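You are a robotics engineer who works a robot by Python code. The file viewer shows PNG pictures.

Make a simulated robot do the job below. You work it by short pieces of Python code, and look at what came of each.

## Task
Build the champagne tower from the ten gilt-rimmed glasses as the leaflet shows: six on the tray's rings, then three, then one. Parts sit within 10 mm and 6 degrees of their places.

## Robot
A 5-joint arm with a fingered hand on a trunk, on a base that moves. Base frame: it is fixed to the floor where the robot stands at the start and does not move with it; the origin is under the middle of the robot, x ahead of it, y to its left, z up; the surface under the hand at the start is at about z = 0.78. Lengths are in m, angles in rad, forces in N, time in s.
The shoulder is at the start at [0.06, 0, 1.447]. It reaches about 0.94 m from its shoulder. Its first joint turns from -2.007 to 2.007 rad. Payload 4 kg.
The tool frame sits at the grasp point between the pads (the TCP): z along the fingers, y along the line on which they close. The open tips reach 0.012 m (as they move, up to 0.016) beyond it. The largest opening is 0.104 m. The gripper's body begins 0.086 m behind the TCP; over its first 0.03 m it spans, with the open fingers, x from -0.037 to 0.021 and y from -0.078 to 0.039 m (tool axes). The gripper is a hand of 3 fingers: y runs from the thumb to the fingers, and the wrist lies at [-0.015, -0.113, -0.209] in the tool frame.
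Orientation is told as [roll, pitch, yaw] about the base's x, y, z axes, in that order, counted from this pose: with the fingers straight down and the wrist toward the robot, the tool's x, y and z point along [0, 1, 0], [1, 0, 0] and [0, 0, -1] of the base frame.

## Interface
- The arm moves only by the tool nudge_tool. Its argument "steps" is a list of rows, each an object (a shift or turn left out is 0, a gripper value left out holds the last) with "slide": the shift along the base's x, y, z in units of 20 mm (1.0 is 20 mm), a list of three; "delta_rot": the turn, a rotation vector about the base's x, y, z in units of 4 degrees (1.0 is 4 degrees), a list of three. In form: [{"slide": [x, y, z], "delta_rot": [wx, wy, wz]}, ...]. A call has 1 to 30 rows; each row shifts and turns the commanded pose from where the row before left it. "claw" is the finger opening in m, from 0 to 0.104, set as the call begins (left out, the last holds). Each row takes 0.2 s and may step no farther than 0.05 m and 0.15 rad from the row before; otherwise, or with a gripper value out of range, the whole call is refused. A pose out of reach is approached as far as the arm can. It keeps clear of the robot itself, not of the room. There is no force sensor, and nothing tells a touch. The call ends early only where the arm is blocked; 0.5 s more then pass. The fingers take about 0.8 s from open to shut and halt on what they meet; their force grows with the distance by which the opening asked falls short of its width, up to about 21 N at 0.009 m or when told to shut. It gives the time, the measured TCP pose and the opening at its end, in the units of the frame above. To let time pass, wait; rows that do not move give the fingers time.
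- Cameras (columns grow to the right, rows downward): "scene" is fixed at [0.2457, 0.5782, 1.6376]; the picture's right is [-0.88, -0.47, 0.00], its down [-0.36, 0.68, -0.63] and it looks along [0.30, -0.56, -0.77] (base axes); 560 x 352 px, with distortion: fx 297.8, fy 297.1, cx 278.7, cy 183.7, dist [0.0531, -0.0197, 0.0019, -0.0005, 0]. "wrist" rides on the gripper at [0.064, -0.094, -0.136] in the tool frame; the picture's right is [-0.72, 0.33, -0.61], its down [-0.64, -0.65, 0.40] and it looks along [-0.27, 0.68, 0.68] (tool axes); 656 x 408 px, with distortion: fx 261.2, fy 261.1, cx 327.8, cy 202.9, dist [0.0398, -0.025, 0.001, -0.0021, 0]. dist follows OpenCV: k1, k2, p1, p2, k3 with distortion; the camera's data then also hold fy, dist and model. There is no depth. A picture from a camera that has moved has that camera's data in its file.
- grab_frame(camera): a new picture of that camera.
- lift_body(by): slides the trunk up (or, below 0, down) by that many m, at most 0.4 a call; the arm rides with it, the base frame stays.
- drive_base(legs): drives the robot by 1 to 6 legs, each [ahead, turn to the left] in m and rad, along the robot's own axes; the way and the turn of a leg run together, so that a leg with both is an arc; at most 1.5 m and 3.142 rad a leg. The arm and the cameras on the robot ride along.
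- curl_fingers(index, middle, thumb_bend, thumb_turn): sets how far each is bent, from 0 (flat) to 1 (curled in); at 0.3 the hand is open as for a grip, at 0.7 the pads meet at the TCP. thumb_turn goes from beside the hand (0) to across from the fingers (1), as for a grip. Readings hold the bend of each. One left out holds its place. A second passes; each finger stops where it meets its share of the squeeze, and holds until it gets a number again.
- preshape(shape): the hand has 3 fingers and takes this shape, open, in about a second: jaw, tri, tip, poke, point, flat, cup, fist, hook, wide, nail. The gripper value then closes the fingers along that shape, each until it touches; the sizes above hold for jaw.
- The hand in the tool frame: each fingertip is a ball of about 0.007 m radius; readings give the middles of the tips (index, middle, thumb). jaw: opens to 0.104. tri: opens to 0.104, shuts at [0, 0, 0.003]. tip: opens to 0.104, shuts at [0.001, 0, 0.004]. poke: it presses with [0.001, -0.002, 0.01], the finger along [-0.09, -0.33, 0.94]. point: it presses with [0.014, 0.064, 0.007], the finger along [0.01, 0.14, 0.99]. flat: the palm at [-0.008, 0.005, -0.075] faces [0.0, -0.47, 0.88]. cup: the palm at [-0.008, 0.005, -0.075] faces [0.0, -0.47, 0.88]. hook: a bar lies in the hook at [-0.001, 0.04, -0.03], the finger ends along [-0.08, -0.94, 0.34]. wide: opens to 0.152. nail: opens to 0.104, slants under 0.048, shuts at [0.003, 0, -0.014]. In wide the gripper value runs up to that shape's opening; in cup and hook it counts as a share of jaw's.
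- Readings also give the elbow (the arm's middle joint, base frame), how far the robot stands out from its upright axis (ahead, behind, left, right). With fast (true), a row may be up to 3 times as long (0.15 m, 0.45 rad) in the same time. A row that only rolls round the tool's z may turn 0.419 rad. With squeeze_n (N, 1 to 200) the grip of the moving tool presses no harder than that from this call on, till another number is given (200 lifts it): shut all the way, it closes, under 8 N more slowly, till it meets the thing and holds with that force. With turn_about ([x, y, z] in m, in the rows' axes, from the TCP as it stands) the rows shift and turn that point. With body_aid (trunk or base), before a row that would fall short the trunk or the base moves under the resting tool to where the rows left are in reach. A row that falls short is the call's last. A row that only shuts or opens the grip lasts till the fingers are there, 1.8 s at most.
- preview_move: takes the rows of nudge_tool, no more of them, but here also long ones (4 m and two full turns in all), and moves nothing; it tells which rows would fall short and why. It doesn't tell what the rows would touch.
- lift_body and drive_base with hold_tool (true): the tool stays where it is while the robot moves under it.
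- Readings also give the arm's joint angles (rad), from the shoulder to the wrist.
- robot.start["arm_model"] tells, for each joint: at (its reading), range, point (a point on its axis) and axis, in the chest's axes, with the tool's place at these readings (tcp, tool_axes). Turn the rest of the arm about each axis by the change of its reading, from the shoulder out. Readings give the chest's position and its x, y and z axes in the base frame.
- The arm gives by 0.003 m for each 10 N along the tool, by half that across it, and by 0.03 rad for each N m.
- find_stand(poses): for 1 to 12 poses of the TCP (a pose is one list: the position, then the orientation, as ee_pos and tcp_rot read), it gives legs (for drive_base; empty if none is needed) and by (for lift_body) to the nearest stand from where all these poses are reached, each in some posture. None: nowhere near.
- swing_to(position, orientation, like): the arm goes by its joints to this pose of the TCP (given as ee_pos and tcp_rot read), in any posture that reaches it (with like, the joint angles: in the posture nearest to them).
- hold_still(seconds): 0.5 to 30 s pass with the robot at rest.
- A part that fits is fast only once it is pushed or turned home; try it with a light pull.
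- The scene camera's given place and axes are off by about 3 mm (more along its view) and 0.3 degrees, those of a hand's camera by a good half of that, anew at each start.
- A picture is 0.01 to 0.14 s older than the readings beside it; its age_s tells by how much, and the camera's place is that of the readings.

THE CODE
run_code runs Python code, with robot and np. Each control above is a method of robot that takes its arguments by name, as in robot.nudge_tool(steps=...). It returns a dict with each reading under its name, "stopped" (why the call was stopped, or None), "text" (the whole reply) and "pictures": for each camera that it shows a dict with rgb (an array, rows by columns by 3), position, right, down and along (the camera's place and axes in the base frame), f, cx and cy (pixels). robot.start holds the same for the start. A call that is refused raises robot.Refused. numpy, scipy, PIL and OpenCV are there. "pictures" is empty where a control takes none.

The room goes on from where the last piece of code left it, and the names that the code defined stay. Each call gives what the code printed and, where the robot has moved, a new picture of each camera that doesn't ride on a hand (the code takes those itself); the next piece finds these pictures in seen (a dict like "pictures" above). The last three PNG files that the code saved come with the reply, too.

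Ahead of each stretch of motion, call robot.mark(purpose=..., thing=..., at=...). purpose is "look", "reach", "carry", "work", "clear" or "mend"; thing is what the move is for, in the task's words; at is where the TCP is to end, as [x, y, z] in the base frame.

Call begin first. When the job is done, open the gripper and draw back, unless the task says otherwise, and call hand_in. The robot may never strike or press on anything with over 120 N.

Request:
begin()

```text
The code runs in /workdir/runs/start0.
time_s: 0.0
ee_pos: [0.2973, -0.1403, 1.0191]
tcp_rot: [0.004, -0.001, -0.596]
gripper_width: 0.1036
shape: jaw
bend: [0.3, 0.3, 0.3, 0.97]
fingertips: [[0.0057, 0.0584, 0.0029], [-0.0109, 0.0588, 0.0042], [-0.0004, -0.0581, 0.0017]]
joint angles: [0.588, 1.171, 0.0, 2.56, 0.0, -1.236, 0.01]
elbow: [0.3308, -0.1785, 1.545]
trunk travel left (down, up): [-0.96, 0.03]
robot x, y, heading: [-0.0036, -0.0018, -0.002]
stands out: [0.416, 0.286, 0.326, 0.326]
chest position: [0.0011, 0.0006, 1.4466]
chest axes: [[1.0, 0.0, 0.0], [0.0, 1.0, 0.0], [0.0, 0.0, 1.0]]
at 0 s; pictures: scene
```

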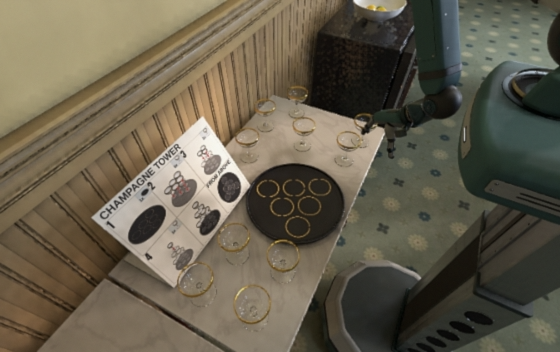

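```python
import pprint
from PIL import Image
s=robot.start
for k,v in s.items():
    if k!='pictures': print(k, v)
print(s['pictures'].keys())
r=robot.grab_frame(camera='wrist')
for k,v in r['pictures']['wrist'].items():
    if k!='rgb': print(k,v)
W0=r['pictures']['wrist']
r2=robot.grab_frame(camera='scene')
S0=r2['pictures']['scene']
for k,v in S0.items():
    if k!='rgb': print(k,v)
Image.fromarray(W0['rgb']).resize((1312,816),Image.LANCZOS).save('w0.png')
Image.fromarray(S0['rgb']).resize((1680,1056),Image.LANCZOS).save('s0.png')
```

```text
stopped None
text time_s: 0.0
ee_pos: [0.2973, -0.1403, 1.0191]
tcp_rot: [0.004, -0.001, -0.596]
gripper_width: 0.1036
shape: jaw
bend: [0.3, 0.3, 0.3, 0.97]
fingertips: [[0.0057, 0.0584, 0.0029], [-0.0109, 0.0588, 0.0042], [-0.0004, -0.0581, 0.0017]]
joint angles: [0.588, 1.171, 0.0, 2.56, 0.0, -1.236, 0.01]
elbow: [0.3308, -0.1785, 1.545]
trunk travel left (down, up): [-0.96, 0.03]
robot x, y, heading: [-0.0036, -0.0018, -0.002]
stands out: [0.416, 0.286, 0.326, 0.326]
chest position: [0.0011, 0.0006, 1.4466]
chest axes: [[1.0, 0.0, 0.0], [0.0, 1.0, 0.0], [0.0, 0.0, 1.0]]
time_s 0.0
ee_pos [0.2973, -0.1403, 1.0191]
tcp_rot [0.004, -0.001, -0.596]
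gripper_width 0.1036
shape jaw
bend [0.3, 0.3, 0.3, 0.97]
fingertips [[0.0057, 0.0584, 0.0029], [-0.0109, 0.0588, 0.0042], [-0.0004, -0.0581, 0.0017]]
joint angles [0.588, 1.171, 0.0, 2.56, 0.0, -1.236, 0.01]
elbow [0.3308, -0.1785, 1.545]
trunk travel left (down, up) [-0.96, 0.03]
robot x, y, heading [-0.0036, -0.0018, -0.002]
stands out [0.416, 0.286, 0.326, 0.326]
chest position [0.0011, 0.0006, 1.4466]
chest axes [[1.0, 0.0, 0.0], [0.0, 1.0, 0.0], [0.0, 0.0, 1.0]]
arm_model {'at': [0.588, 1.17129, 0.0, 2.56005, 0.0, -1.23552, 0.00995], 'range': [[-1.95477, 1.95477], [-0.31416, 2.70526], [0.0, 0.0], [0.03491, 2.56563], [0.0, 0.0], [-2.00713, 2.00713], [-3.00197, 3.00197]], 'point': [[0.06, 0.0, -0.0999], [0.06, 0.0, 0.0001], [0.138, -0.052, 0.0397], [0.3322, -0.1815, 0.0976], [0.3055, -0.1637, -0.0175], [0.1939, -0.0893, -0.2179], [0.229, -0.1127, -0.2738]], 'axis': [[0.0, 0.0, -1.0], [0.5548, 0.832, 0.0], [0.0, 0.0, 0.0], [0.5548, 0.832, 0.0], [0.0, 0.0, 0.0], [0.5548, 0.832, 0.0], [0.5007, -0.3338, -0.7987]], 'slides': [False, False, False, False, False, False, False], 'tcp': [0.297, -0.1395, -0.427], 'tool_axes': [[0.5613, 0.8276, 0.006], [0.8276, -0.5613, -0.0001], [0.0033, 0.005, -1.0]]}
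dict_keys(['scene', 'wrist'])
position [ 0.2538 -0.0333  1.1563]
right [-0.1385 -0.7803  0.6099]
down [-0.8982 -0.1604 -0.4091]
along [ 0.4171 -0.6046 -0.6787]
f 261.2
cx 327.8
cy 202.9
fy 261.1
dist [ 0.0398 -0.025   0.001  -0.0021  0.    ]
model radial
age_s 0.087
position [0.2457 0.5782 1.6376]
right [-0.8824 -0.4706  0.    ]
down [-0.3636  0.6818 -0.6347]
along [ 0.2987 -0.5601 -0.7727]
f 297.8
cx 278.7
cy 183.7
fy 297.1
dist [ 0.0531 -0.0197  0.0019 -0.0005  0.    ]
model radial
age_s 0.095
at 0 s; pictures: w0.png, s0.png
```

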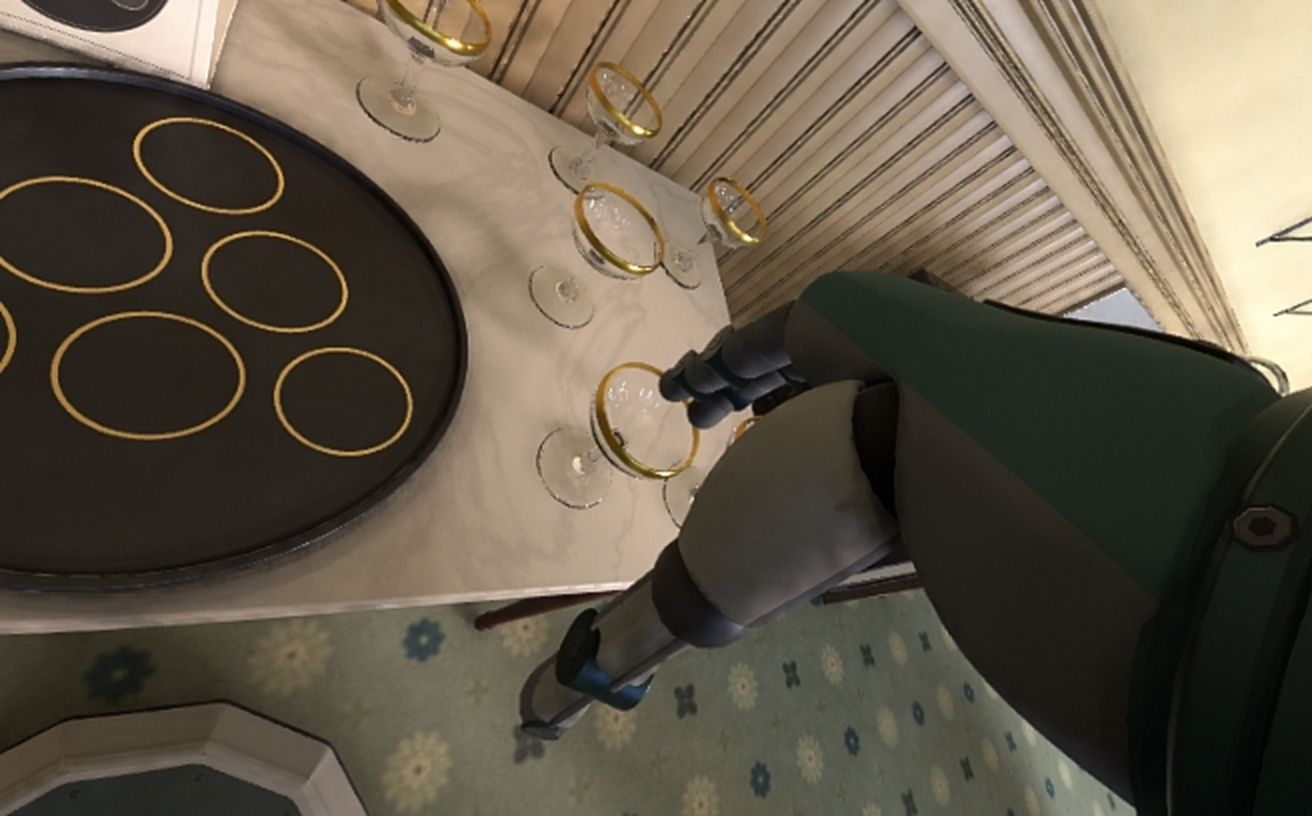

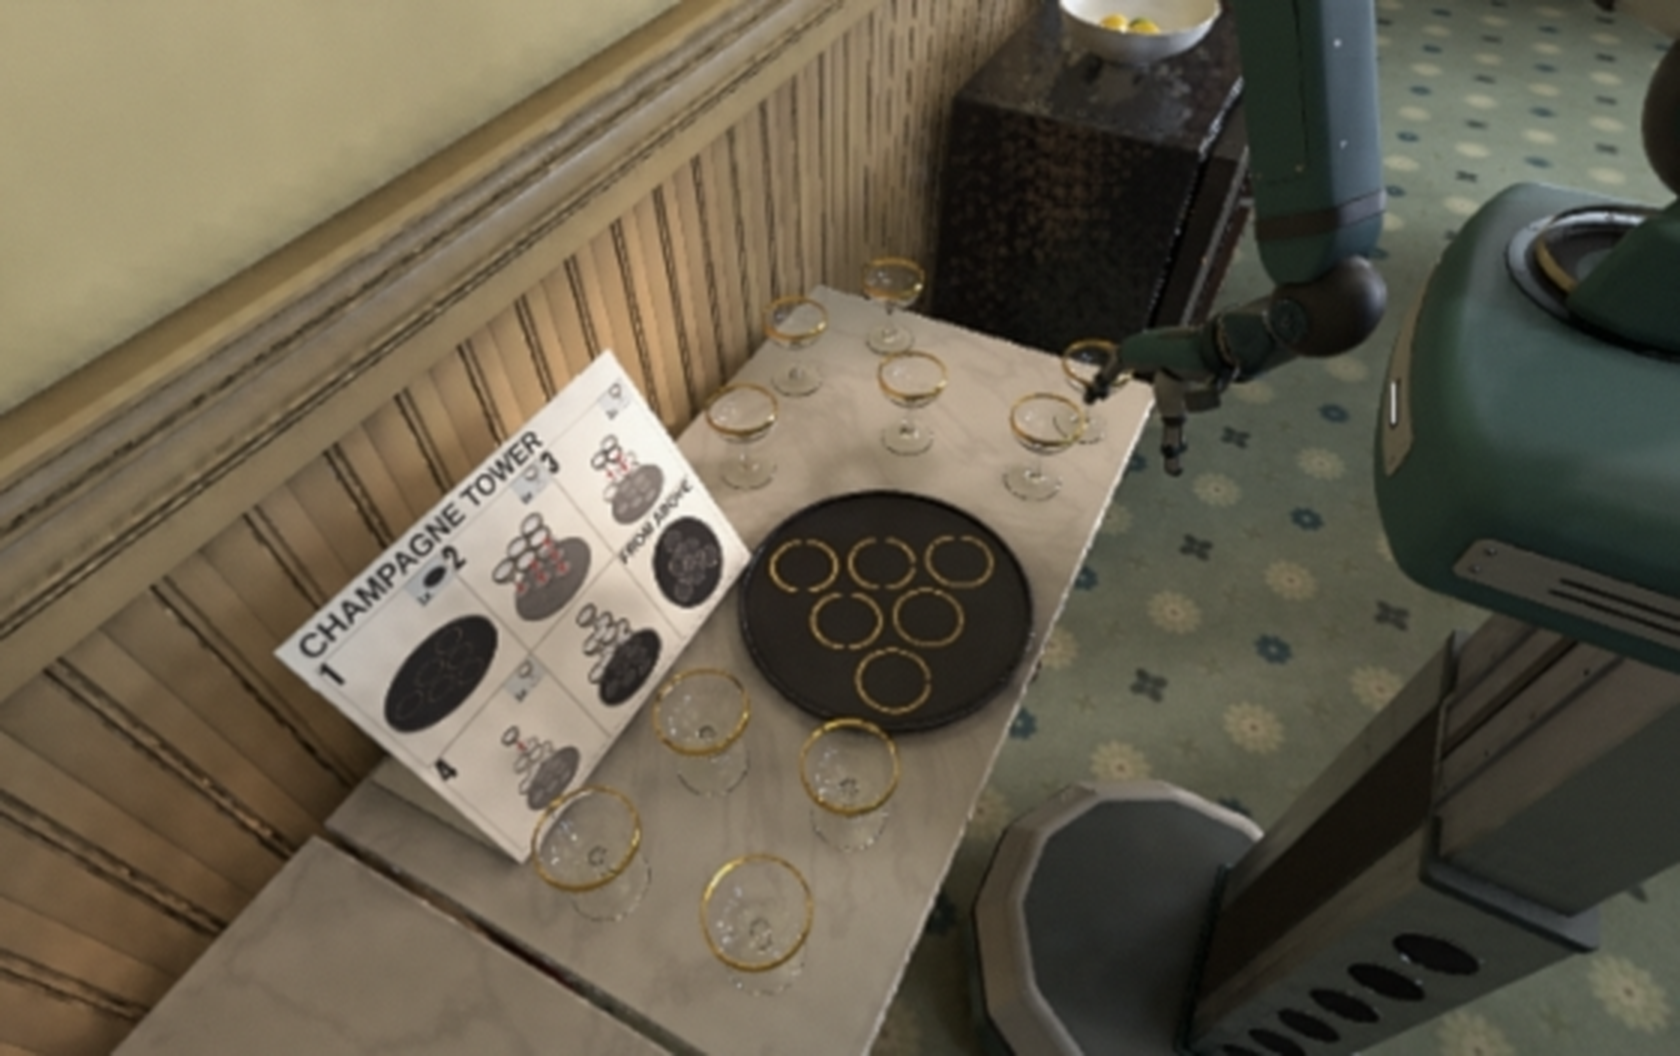

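```python
import cv2
def avg(cam,n=8):
    ps=[robot.grab_frame(camera=cam)['pictures'][cam] for _ in range(n)]
    p=dict(ps[-1]); p['rgbf']=np.mean([q['rgb'].astype(float) for q in ps],0)
    print(cam,'std',np.std([q['rgb'].astype(float) for q in ps],0).mean())
    p['rgb']=np.clip(p['rgbf'],0,255).astype(np.uint8)
    return p
S0=avg('scene'); W0=avg('wrist')
src=np.float32([[277,652],[608,349],[752,556],[522,862]])/3-1/3
dst=np.float32([[0,0],[1400,0],[1400,1000],[0,1000]])
H=cv2.getPerspectiveTransform(src,dst)
im=cv2.warpPerspective(S0['rgb'],H,(1400,1000),flags=cv2.INTER_CUBIC)
Image.fromarray(im).save('leaf.png')
def crop(p,x0,y0,x1,y1,sc,name):
    im=cv2.resize(p['rgb'][y0:y1,x0:x1],None,fx=sc,fy=sc,interpolation=cv2.INTER_CUBIC)
    Image.fromarray(im).save(name)
crop(S0,220,70,400,250,7,'c1.png')
crop(S0,160,200,330,345,8,'c2.png')
```

```text
scene std 0.6907712569699714
wrist std 4.231610761841244
at 0 s; pictures: leaf.png, c1.png, c2.png
```

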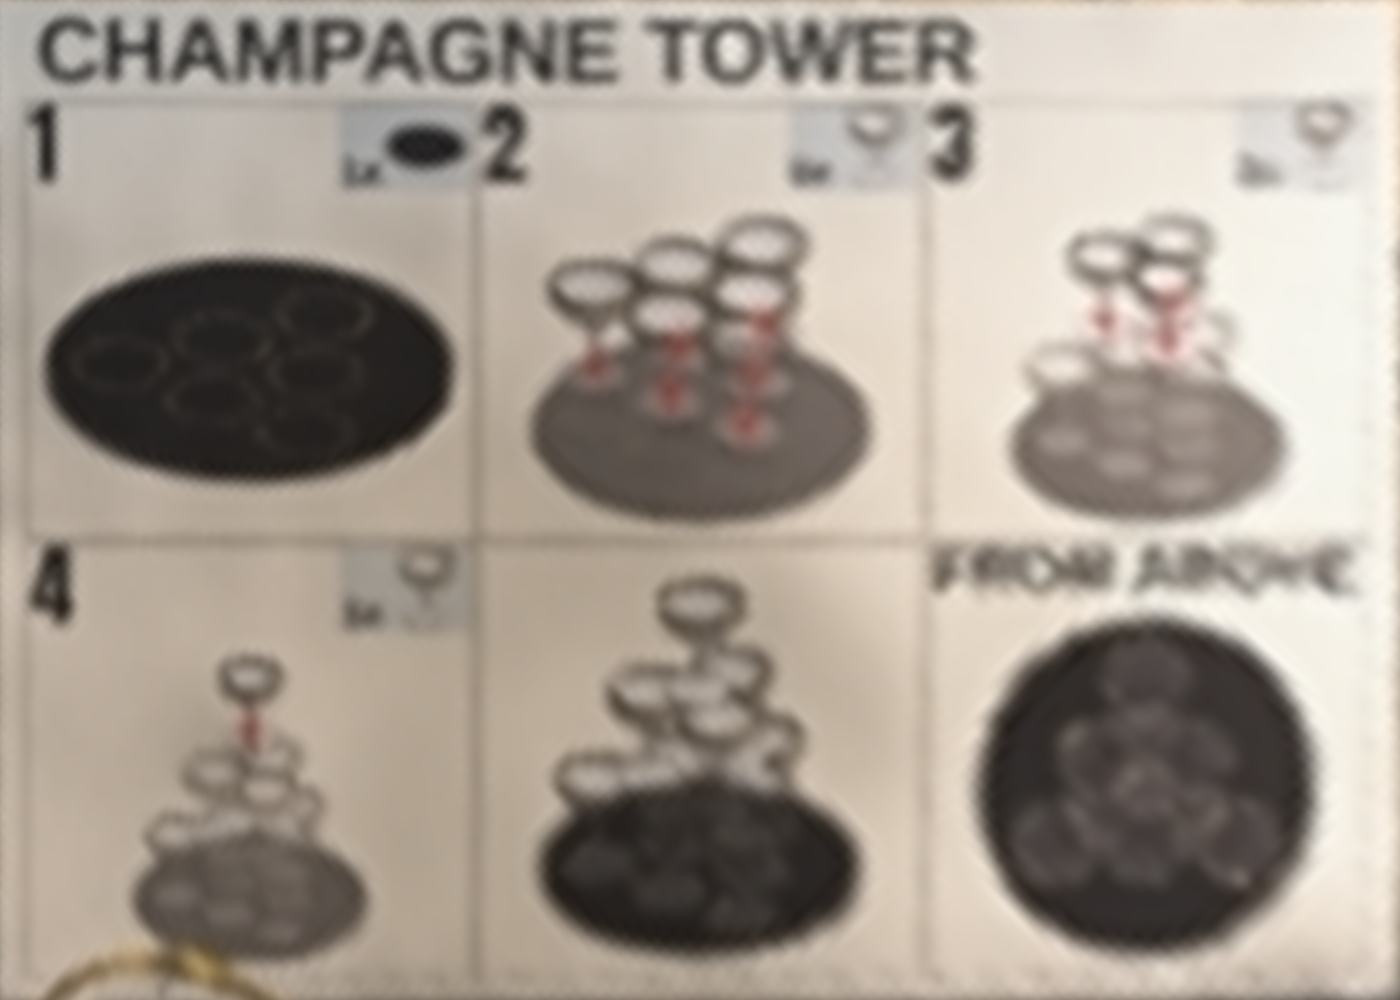

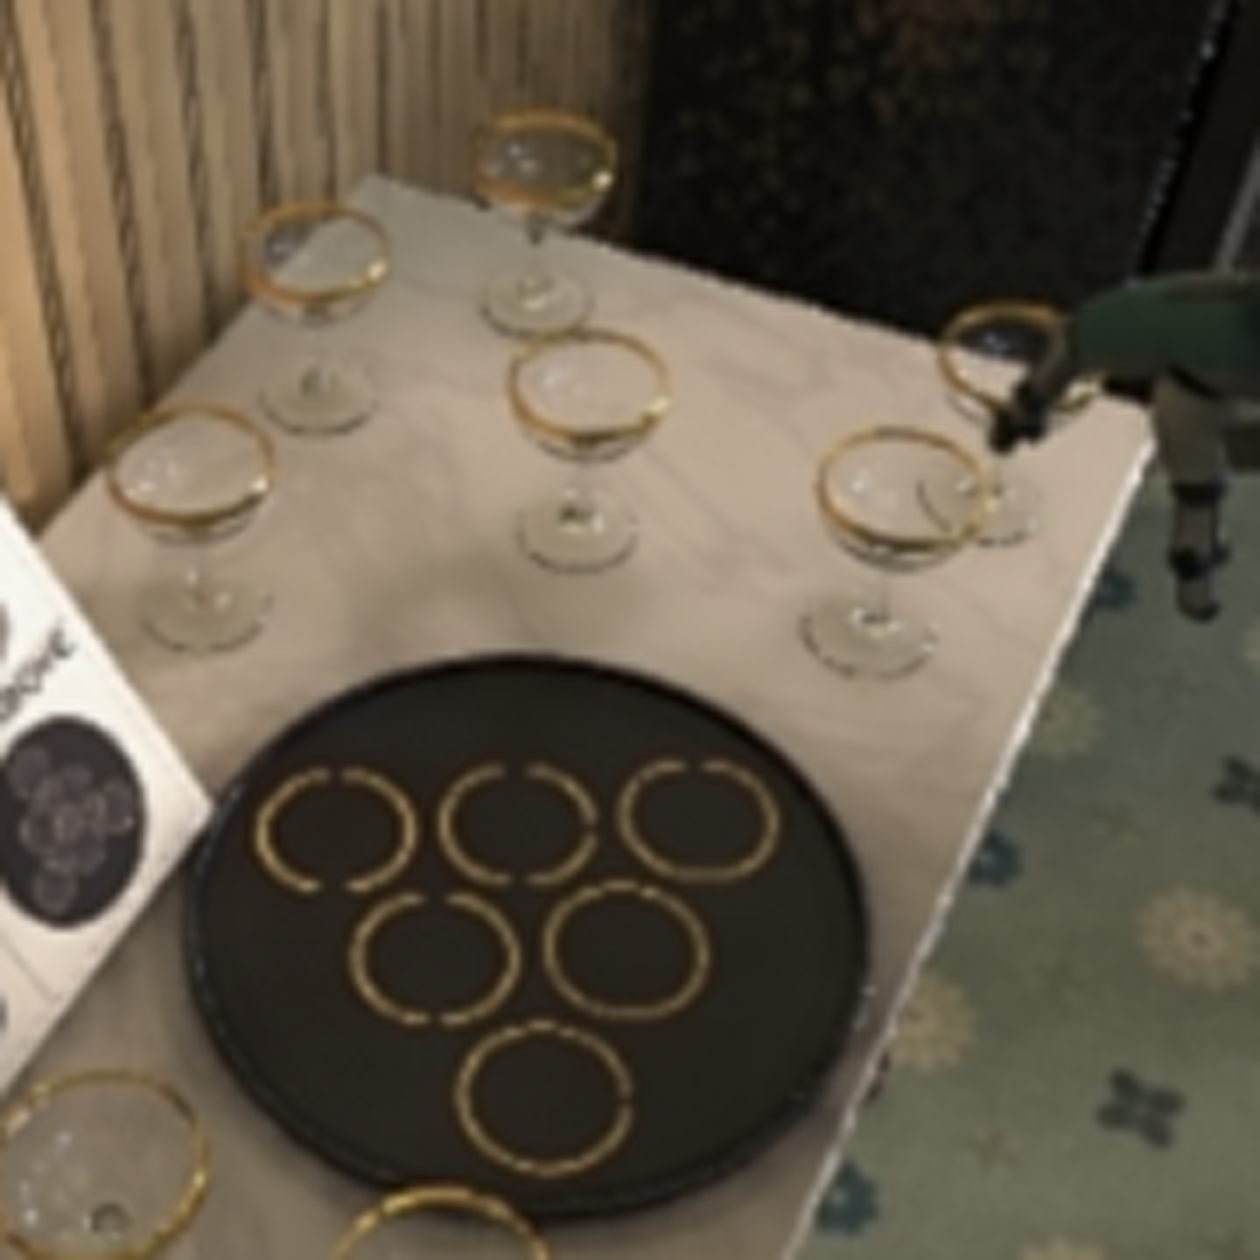

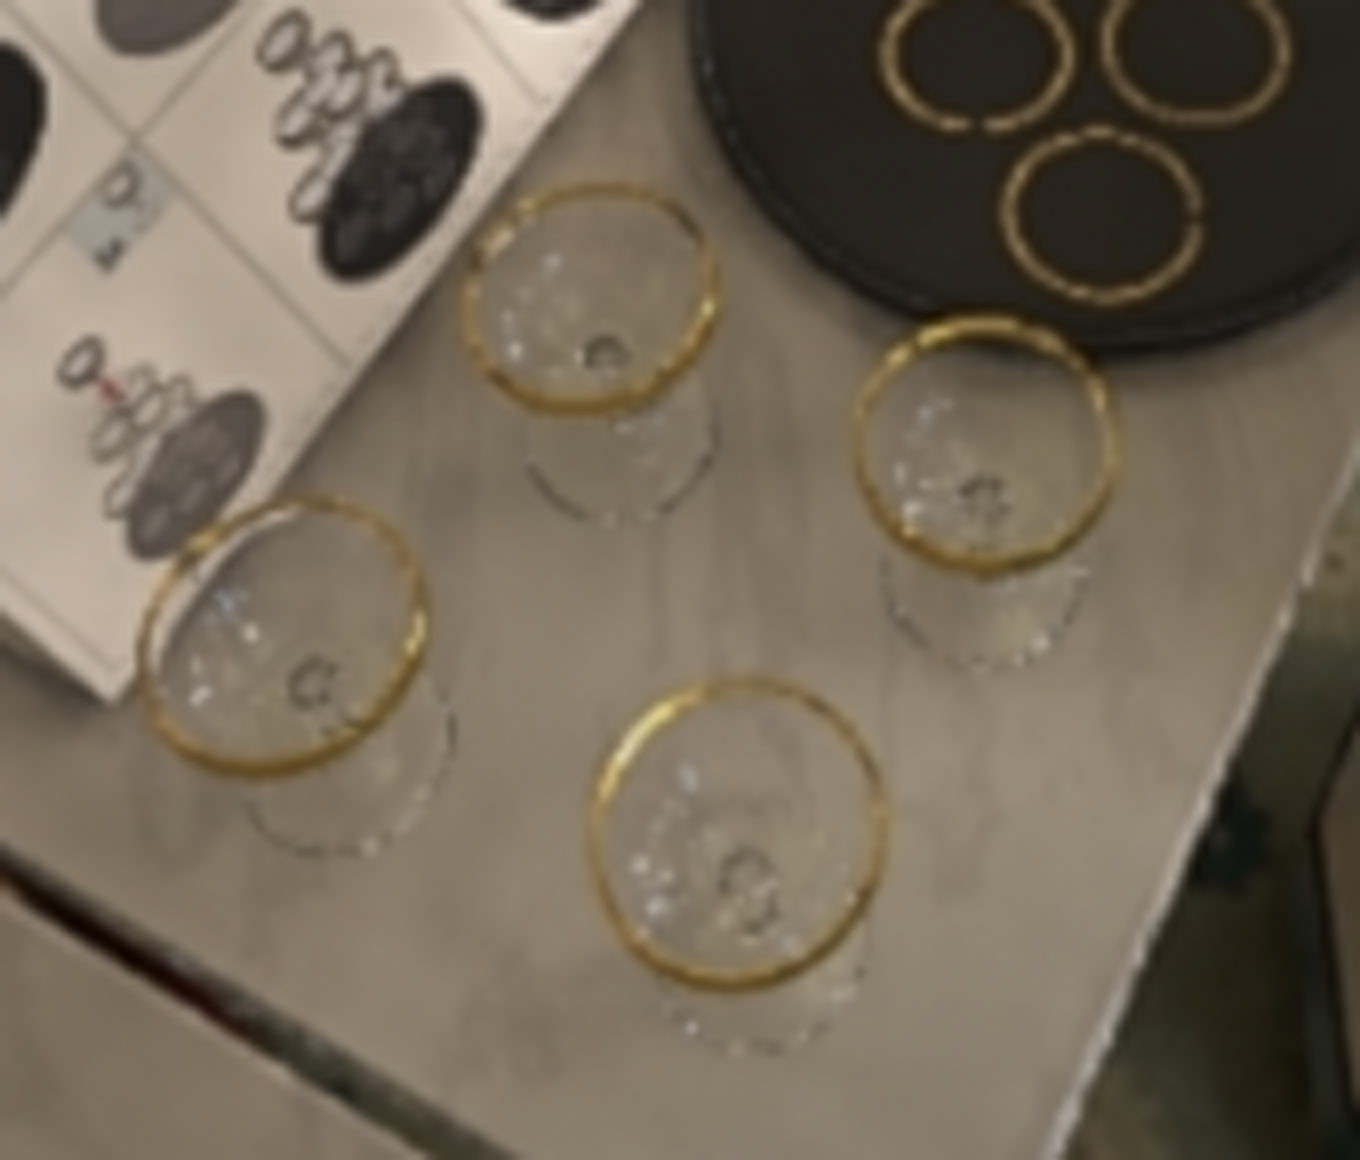

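```python
from scipy.optimize import least_squares
from scipy.spatial.transform import Rotation as Rot
from scipy import ndimage as ndi
np.set_printoptions(precision=4,suppress=True,linewidth=150)
def camR(p):
    R=np.array([p['right'],p['down'],p['along']],float)
    u,_,vt=np.linalg.svd(R); return u@vt
def K(p): return np.array([[p['f'],0,p['cx']],[0,p['fy'],p['cy']],[0,0,1.]])
def proj(p,X):
    X=np.atleast_2d(X); Y=(X-np.array(p['position']))@camR(p).T
    x=Y[:,0]/Y[:,2]; y=Y[:,1]/Y[:,2]
    k1,k2,p1,p2,k3=p['dist']; r2=x*x+y*y
    d=1+k1*r2+k2*r2*r2+k3*r2**3
    xd=x*d+2*p1*x*y+p2*(r2+2*x*x); yd=y*d+p1*(r2+2*y*y)+2*p2*x*y
    return np.stack([p['f']*xd+p['cx'],p['fy']*yd+p['cy']],1)
def rays(p,uv):
    uv=np.atleast_2d(np.array(uv,float))
    n=cv2.undistortPointsIter(uv.reshape(-1,1,2),K(p),np.array(p['dist'],float),None,None,(3,50,1e-9)).reshape(-1,2)
    d=np.c_[n,np.ones(len(n))]@camR(p)
    return d/np.linalg.norm(d,axis=1,keepdims=True)
def onz(p,uv,z):
    d=rays(p,uv); o=np.array(p['position']); t=(z-o[2])/d[:,2]
    return o+d*t[:,None]
def tri(obs):
    A=np.zeros((3,3));b=np.zeros(3)
    for p,uv in obs:
        d=rays(p,uv)[0]; M=np.eye(3)-np.outer(d,d); A+=M;b+=M@np.array(p['position'])
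    X=np.linalg.solve(A,b)
    return X,[np.round(proj(p,X)[0]-uv,2) for p,uv in obs]
s3=lambda x,y:np.array([(x+.5)/3-.5,(y+.5)/3-.5]); w2=lambda x,y:np.array([(x+.5)/2-.5,(y+.5)/2-.5])
pairs={'ringA':(s3(803,566),w2(209,165)),'ringB':(s3(882,563),w2(275,281)),'ringC':(s3(959,561),w2(343,401)),'ringD':(s3(845,620),w2(80,234)),'ringE':(s3(928,617),w2(148,375)),
'rim1':(s3(1047,418),w2(648,418)),'foot1':(s3(1032,480),w2(575,467)),'rim2':(s3(912,374),w2(619,229)),'foot2':(s3(907,436),w2(561,296)),
'rim3':(s3(797,317),w2(626,100)),'rim4':(s3(894,277),w2(736,210)),'foot5':(s3(748,470),w2(398,108))}
for k,(a,b) in pairs.items(): print(k,*tri([(S0,a),(W0,b)]))
Image.fromarray(W0['rgb']).resize((1968,1224),Image.LANCZOS).save('w0.png')
crop(W0,160,0,400,270,5,'c1.png')
```

```text
ringA [0.5941 0.0096 0.797 ] [array([0.3, 0.7]), array([ 1.49, -1.43])]
ringB [ 0.5115 -0.0371  0.8002] [array([0.34, 0.64]), array([ 1.34, -1.52])]
ringC [ 0.431  -0.0831  0.801 ] [array([0.42, 0.59]), array([ 1.15, -1.73])]
ringD [0.5136 0.0542 0.7956] [array([0.34, 0.53]), array([ 1.32, -1.51])]
ringE [0.43   0.0088 0.8005] [array([0.46, 0.55]), array([ 1.35, -1.98])]
rim1 [ 0.4024 -0.2548  0.9025] [array([0.11, 1.1 ]), array([ 2.26, -1.69])]
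foot1 [ 0.4019 -0.2542  0.7985] [array([0.28, 0.55]), array([ 0.85, -1.2 ])]
rim2 [ 0.5844 -0.2593  0.8965] [array([-0.12,  1.14]), array([ 2.25, -1.11])]
foot2 [ 0.583  -0.2578  0.7929] [array([0.07, 0.64]), array([ 1.08, -0.77])]
rim3 [ 0.7717 -0.2911  0.8997] [array([-0.18,  0.98]), array([ 1.78, -0.74])]
rim4 [ 0.6985 -0.4394  0.8971] [array([-0.41,  1.06]), array([ 2.  , -0.46])]
foot5 [ 0.7409 -0.1009  0.7924] [array([0.09, 0.54]), array([ 0.95, -0.69])]
at 0 s; pictures: w0.png, c1.png
```

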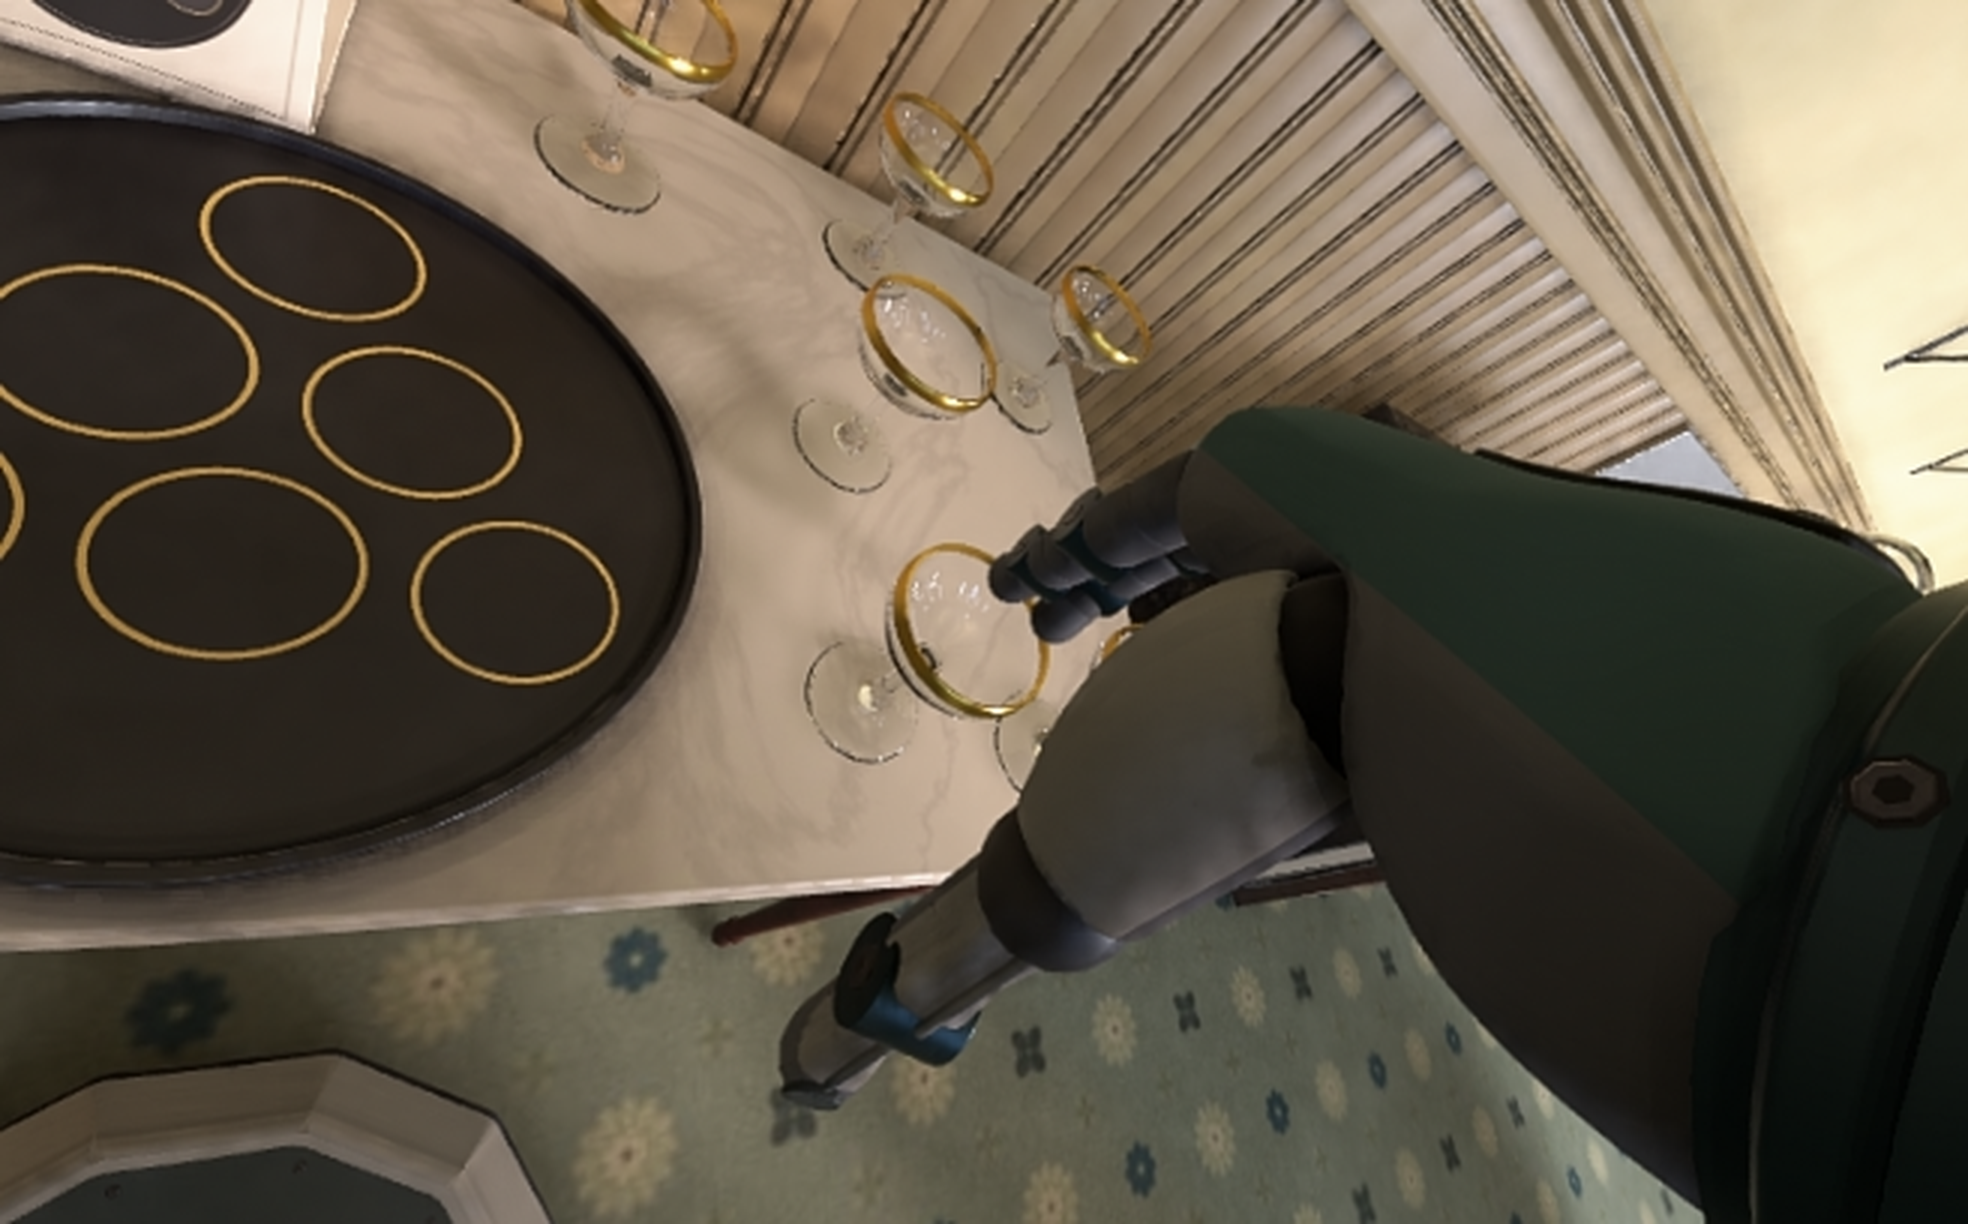

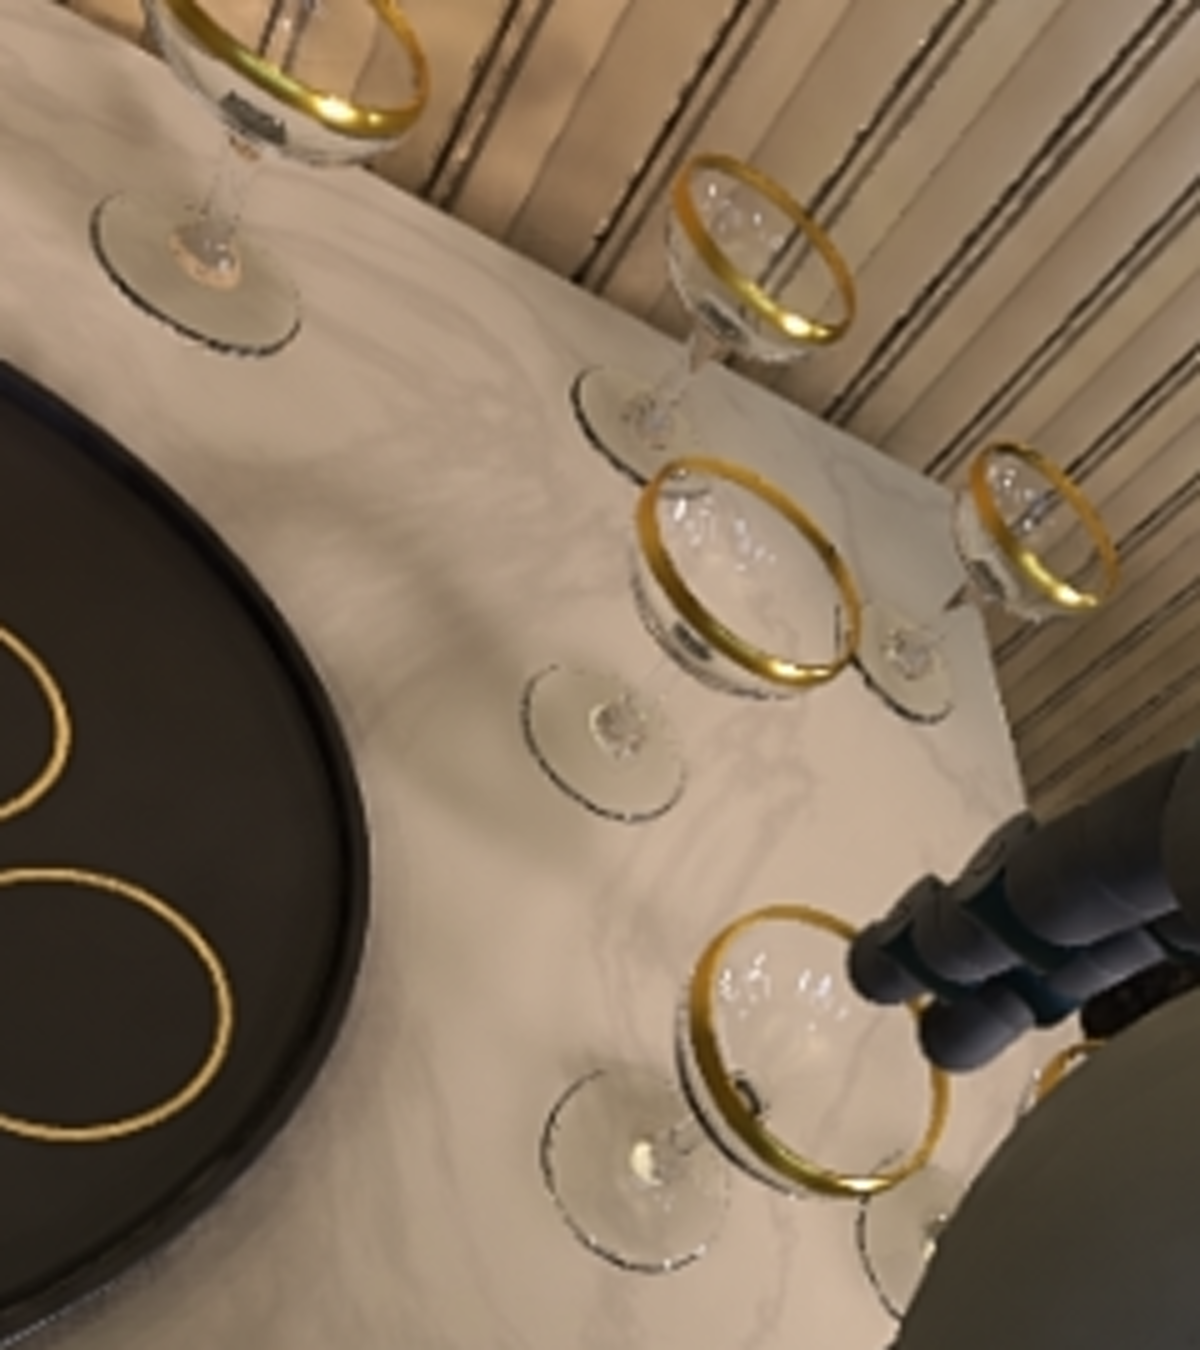

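```python
def circ(c,r,n=72,R=None):
    t=np.arange(n)*2*np.pi/n
    P=np.c_[r*np.cos(t),r*np.sin(t),np.zeros(n)]
    if R is not None: P=P@R.T
    return np.array(c)+P
def gold(p):
    a=p.get('rgbf',p['rgb']).astype(float)
    return (a[...,0]+a[...,1])/2-a[...,2]
def goldn(p):
    a=p.get('rgbf',p['rgb']).astype(float)
    return ((a[...,0]+a[...,1])/2-a[...,2])/(a.mean(2)+30)*100
def trace(p,c,r,w=3,n=72,G=None,minc=8,R=None):
    if G is None: G=gold(p)
    uv=proj(p,circ(c,r,n,R)); t=np.roll(uv,-1,0)-np.roll(uv,1,0); t/=np.linalg.norm(t,axis=1,keepdims=True); nn=np.c_[t[:,1],-t[:,0]]
    s=np.arange(-w,w+.01,.25); out=[]
    for q,m in zip(uv,nn):
        pts=q+s[:,None]*m
        if pts.min()<1 or pts[:,0].max()>G.shape[1]-2 or pts[:,1].max()>G.shape[0]-2: continue
        v=ndi.map_coordinates(G,[pts[:,1],pts[:,0]],order=1)
        i=v.argmax(); 
        if i==0 or i==len(s)-1: continue
        base=max(v[:i].min(),v[i:].min())
        if v[i]-base<minc: continue
        th=base+.4*(v[i]-base); a=i;b=i
        while a>0 and v[a-1]>th:a-=1
        while b<len(s)-1 and v[b+1]>th:b+=1
        ww=v[a:b+1]-th; out.append(q+m*(ww@s[a:b+1])/ww.sum())
    return np.array(out).reshape(-1,2)
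def cres(p,uv,c,r,R=None):
    # signed px distance from points to projected circle
    P=proj(p,circ(c,r,180,R)); 
    d=np.linalg.norm(uv[:,None]-P[None],axis=2); i=d.argmin(1)
    t=P[(i+1)%180]-P[i-1]; t/=np.linalg.norm(t,axis=1,keepdims=True)
    e=uv-P[i]; return e[:,0]*t[:,1]-e[:,1]*t[:,0]
def fit1(p,c,r,G=None,ws=(5,3,2.5),fixr=False,minc=8):
    c=np.array(c,float)
    for w in ws:
        uv=trace(p,c,r,w,G=G,minc=minc)
        if len(uv)<8: return c,r,uv,9
        if fixr:
            o=least_squares(lambda x:cres(p,uv,[x[0],x[1],c[2]],r),c[:2],loss='soft_l1',f_scale=.4,x_scale=.001); c[:2]=o.x
        else:
            o=least_squares(lambda x:cres(p,uv,[x[0],x[1],c[2]],x[2]),[c[0],c[1],r],loss='soft_l1',f_scale=.4,x_scale=.001); c[:2]=o.x[:2]; r=o.x[2]
    return c,r,uv,np.sqrt(np.mean(o.fun**2))
def draw(p,circs,name,box=None,sc=3,pts=None):
    if box is None: box=(0,0,p['rgb'].shape[1],p['rgb'].shape[0])
    x0,y0,x1,y1=box
    im=cv2.resize(p['rgb'][y0:y1,x0:x1],None,fx=sc,fy=sc,interpolation=cv2.INTER_CUBIC).copy()
    for c,r in circs:
        uv=(proj(p,circ(c,r,48))-[x0,y0]+.5)*sc-.5
        for q in uv:
            if np.abs(q).max()<1e4: cv2.circle(im,tuple(int(round(v)) for v in q),1,(0,255,255),-1)
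    if pts is not None:
        for q in (np.array(pts)-[x0,y0]+.5)*sc-.5: cv2.circle(im,tuple(int(round(v)) for v in q),2,(255,0,0),-1)
    Image.fromarray(im).save(name)
ringS={'A':s3(803,566),'B':s3(882,563),'C':s3(959,561),'D':s3(845,620),'E':s3(928,617),'F':s3(893,680)}
ringW={'A':w2(209,165),'B':w2(275,281),'C':w2(343,401),'D':w2(80,234),'E':w2(148,375)}
rimS={1:s3(1047,418),2:s3(912,374),3:s3(797,317),4:s3(894,277),5:s3(742,408),6:s3(1096,362),7:s3(702,711),8:s3(850,766),9:s3(587,838),10:s3(757,912)}
rimW={1:w2(648,418),2:w2(619,229),3:w2(626,100),4:w2(736,210),5:w2(435,8)}
obs={}
for nm,p,D in (('S',S0,ringS),('W',W0,ringW)):
    for k,uv in D.items():
        c,r,u,e=fit1(p,onz(p,uv,.798)[0],.04); obs[nm,k]=u; print(nm,k,c,round(r,4),len(u),round(e,2))
cs={'S':[],'W':[]}
for nm,p,D in (('S',S0,rimS),('W',W0,rimW)):
    for k,uv in D.items():
        c,r,u,e=fit1(p,onz(p,uv,.899)[0],.044,G=goldn(p),minc=5); obs[nm,k]=u; print(nm,k,c,round(r,4),len(u),round(e,2)); cs[nm].append((c,r))
draw(S0,cs['S'],'c1.png',(160,70,400,345),5); draw(W0,cs['W'],'c2.png',(160,0,400,270),5)
```

```text
S A [0.596  0.0068 0.798 ] 0.0378 67 0.06
S B [ 0.5153 -0.041   0.798 ] 0.0378 63 0.08
S C [ 0.4348 -0.0885  0.798 ] 0.0378 65 0.1
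S D [0.5141 0.053  0.798 ] 0.0378 68 0.12
S E [0.4336 0.0051 0.798 ] 0.0378 68 0.11
S F [0.4323 0.0993 0.798 ] 0.0379 71 0.07
W A [0.5911 0.0089 0.798 ] 0.0376 72 0.07
W B [ 0.5114 -0.0381  0.798 ] 0.0377 72 0.07
W C [ 0.4315 -0.085   0.798 ] 0.0377 72 0.06
W D [0.5102 0.0544 0.798 ] 0.0377 57 0.07
W E [0.4305 0.0075 0.798 ] 0.0377 72 0.06
S 1 [ 0.4059 -0.2627  0.899 ] 0.0427 72 0.19
S 2 [ 0.5855 -0.2619  0.899 ] 0.0432 67 0.21
S 3 [ 0.7783 -0.2945  0.899 ] 0.0435 71 0.2
S 4 [ 0.7026 -0.4438  0.899 ] 0.0433 68 0.34
S 5 [ 0.7451 -0.1038  0.899 ] 0.044 62 0.32
S 6 [ 0.3829 -0.3945  0.899 ] 0.0451 47 0.28
S 7 [0.5539 0.2706 0.899 ] 0.043 72 0.17
S 8 [0.4057 0.2544 0.899 ] 0.0432 72 0.23
S 9 [0.5722 0.4157 0.899 ] 0.0427 72 0.15
S 10 [0.4137 0.4003 0.899 ] 0.0427 70 0.08
W 1 [ 0.4015 -0.2556  0.899 ] 0.0425 64 0.31
W 2 [ 0.5793 -0.2558  0.899 ] 0.0429 72 0.33
W 3 [ 0.7699 -0.2888  0.899 ] 0.0428 70 0.48
W 4 [ 0.6919 -0.4338  0.899 ] 0.0437 65 0.39
W 5 [ 0.7362 -0.0961  0.899 ] 0.046 29 0.51
at 0 s; pictures: c1.png, c2.png
```

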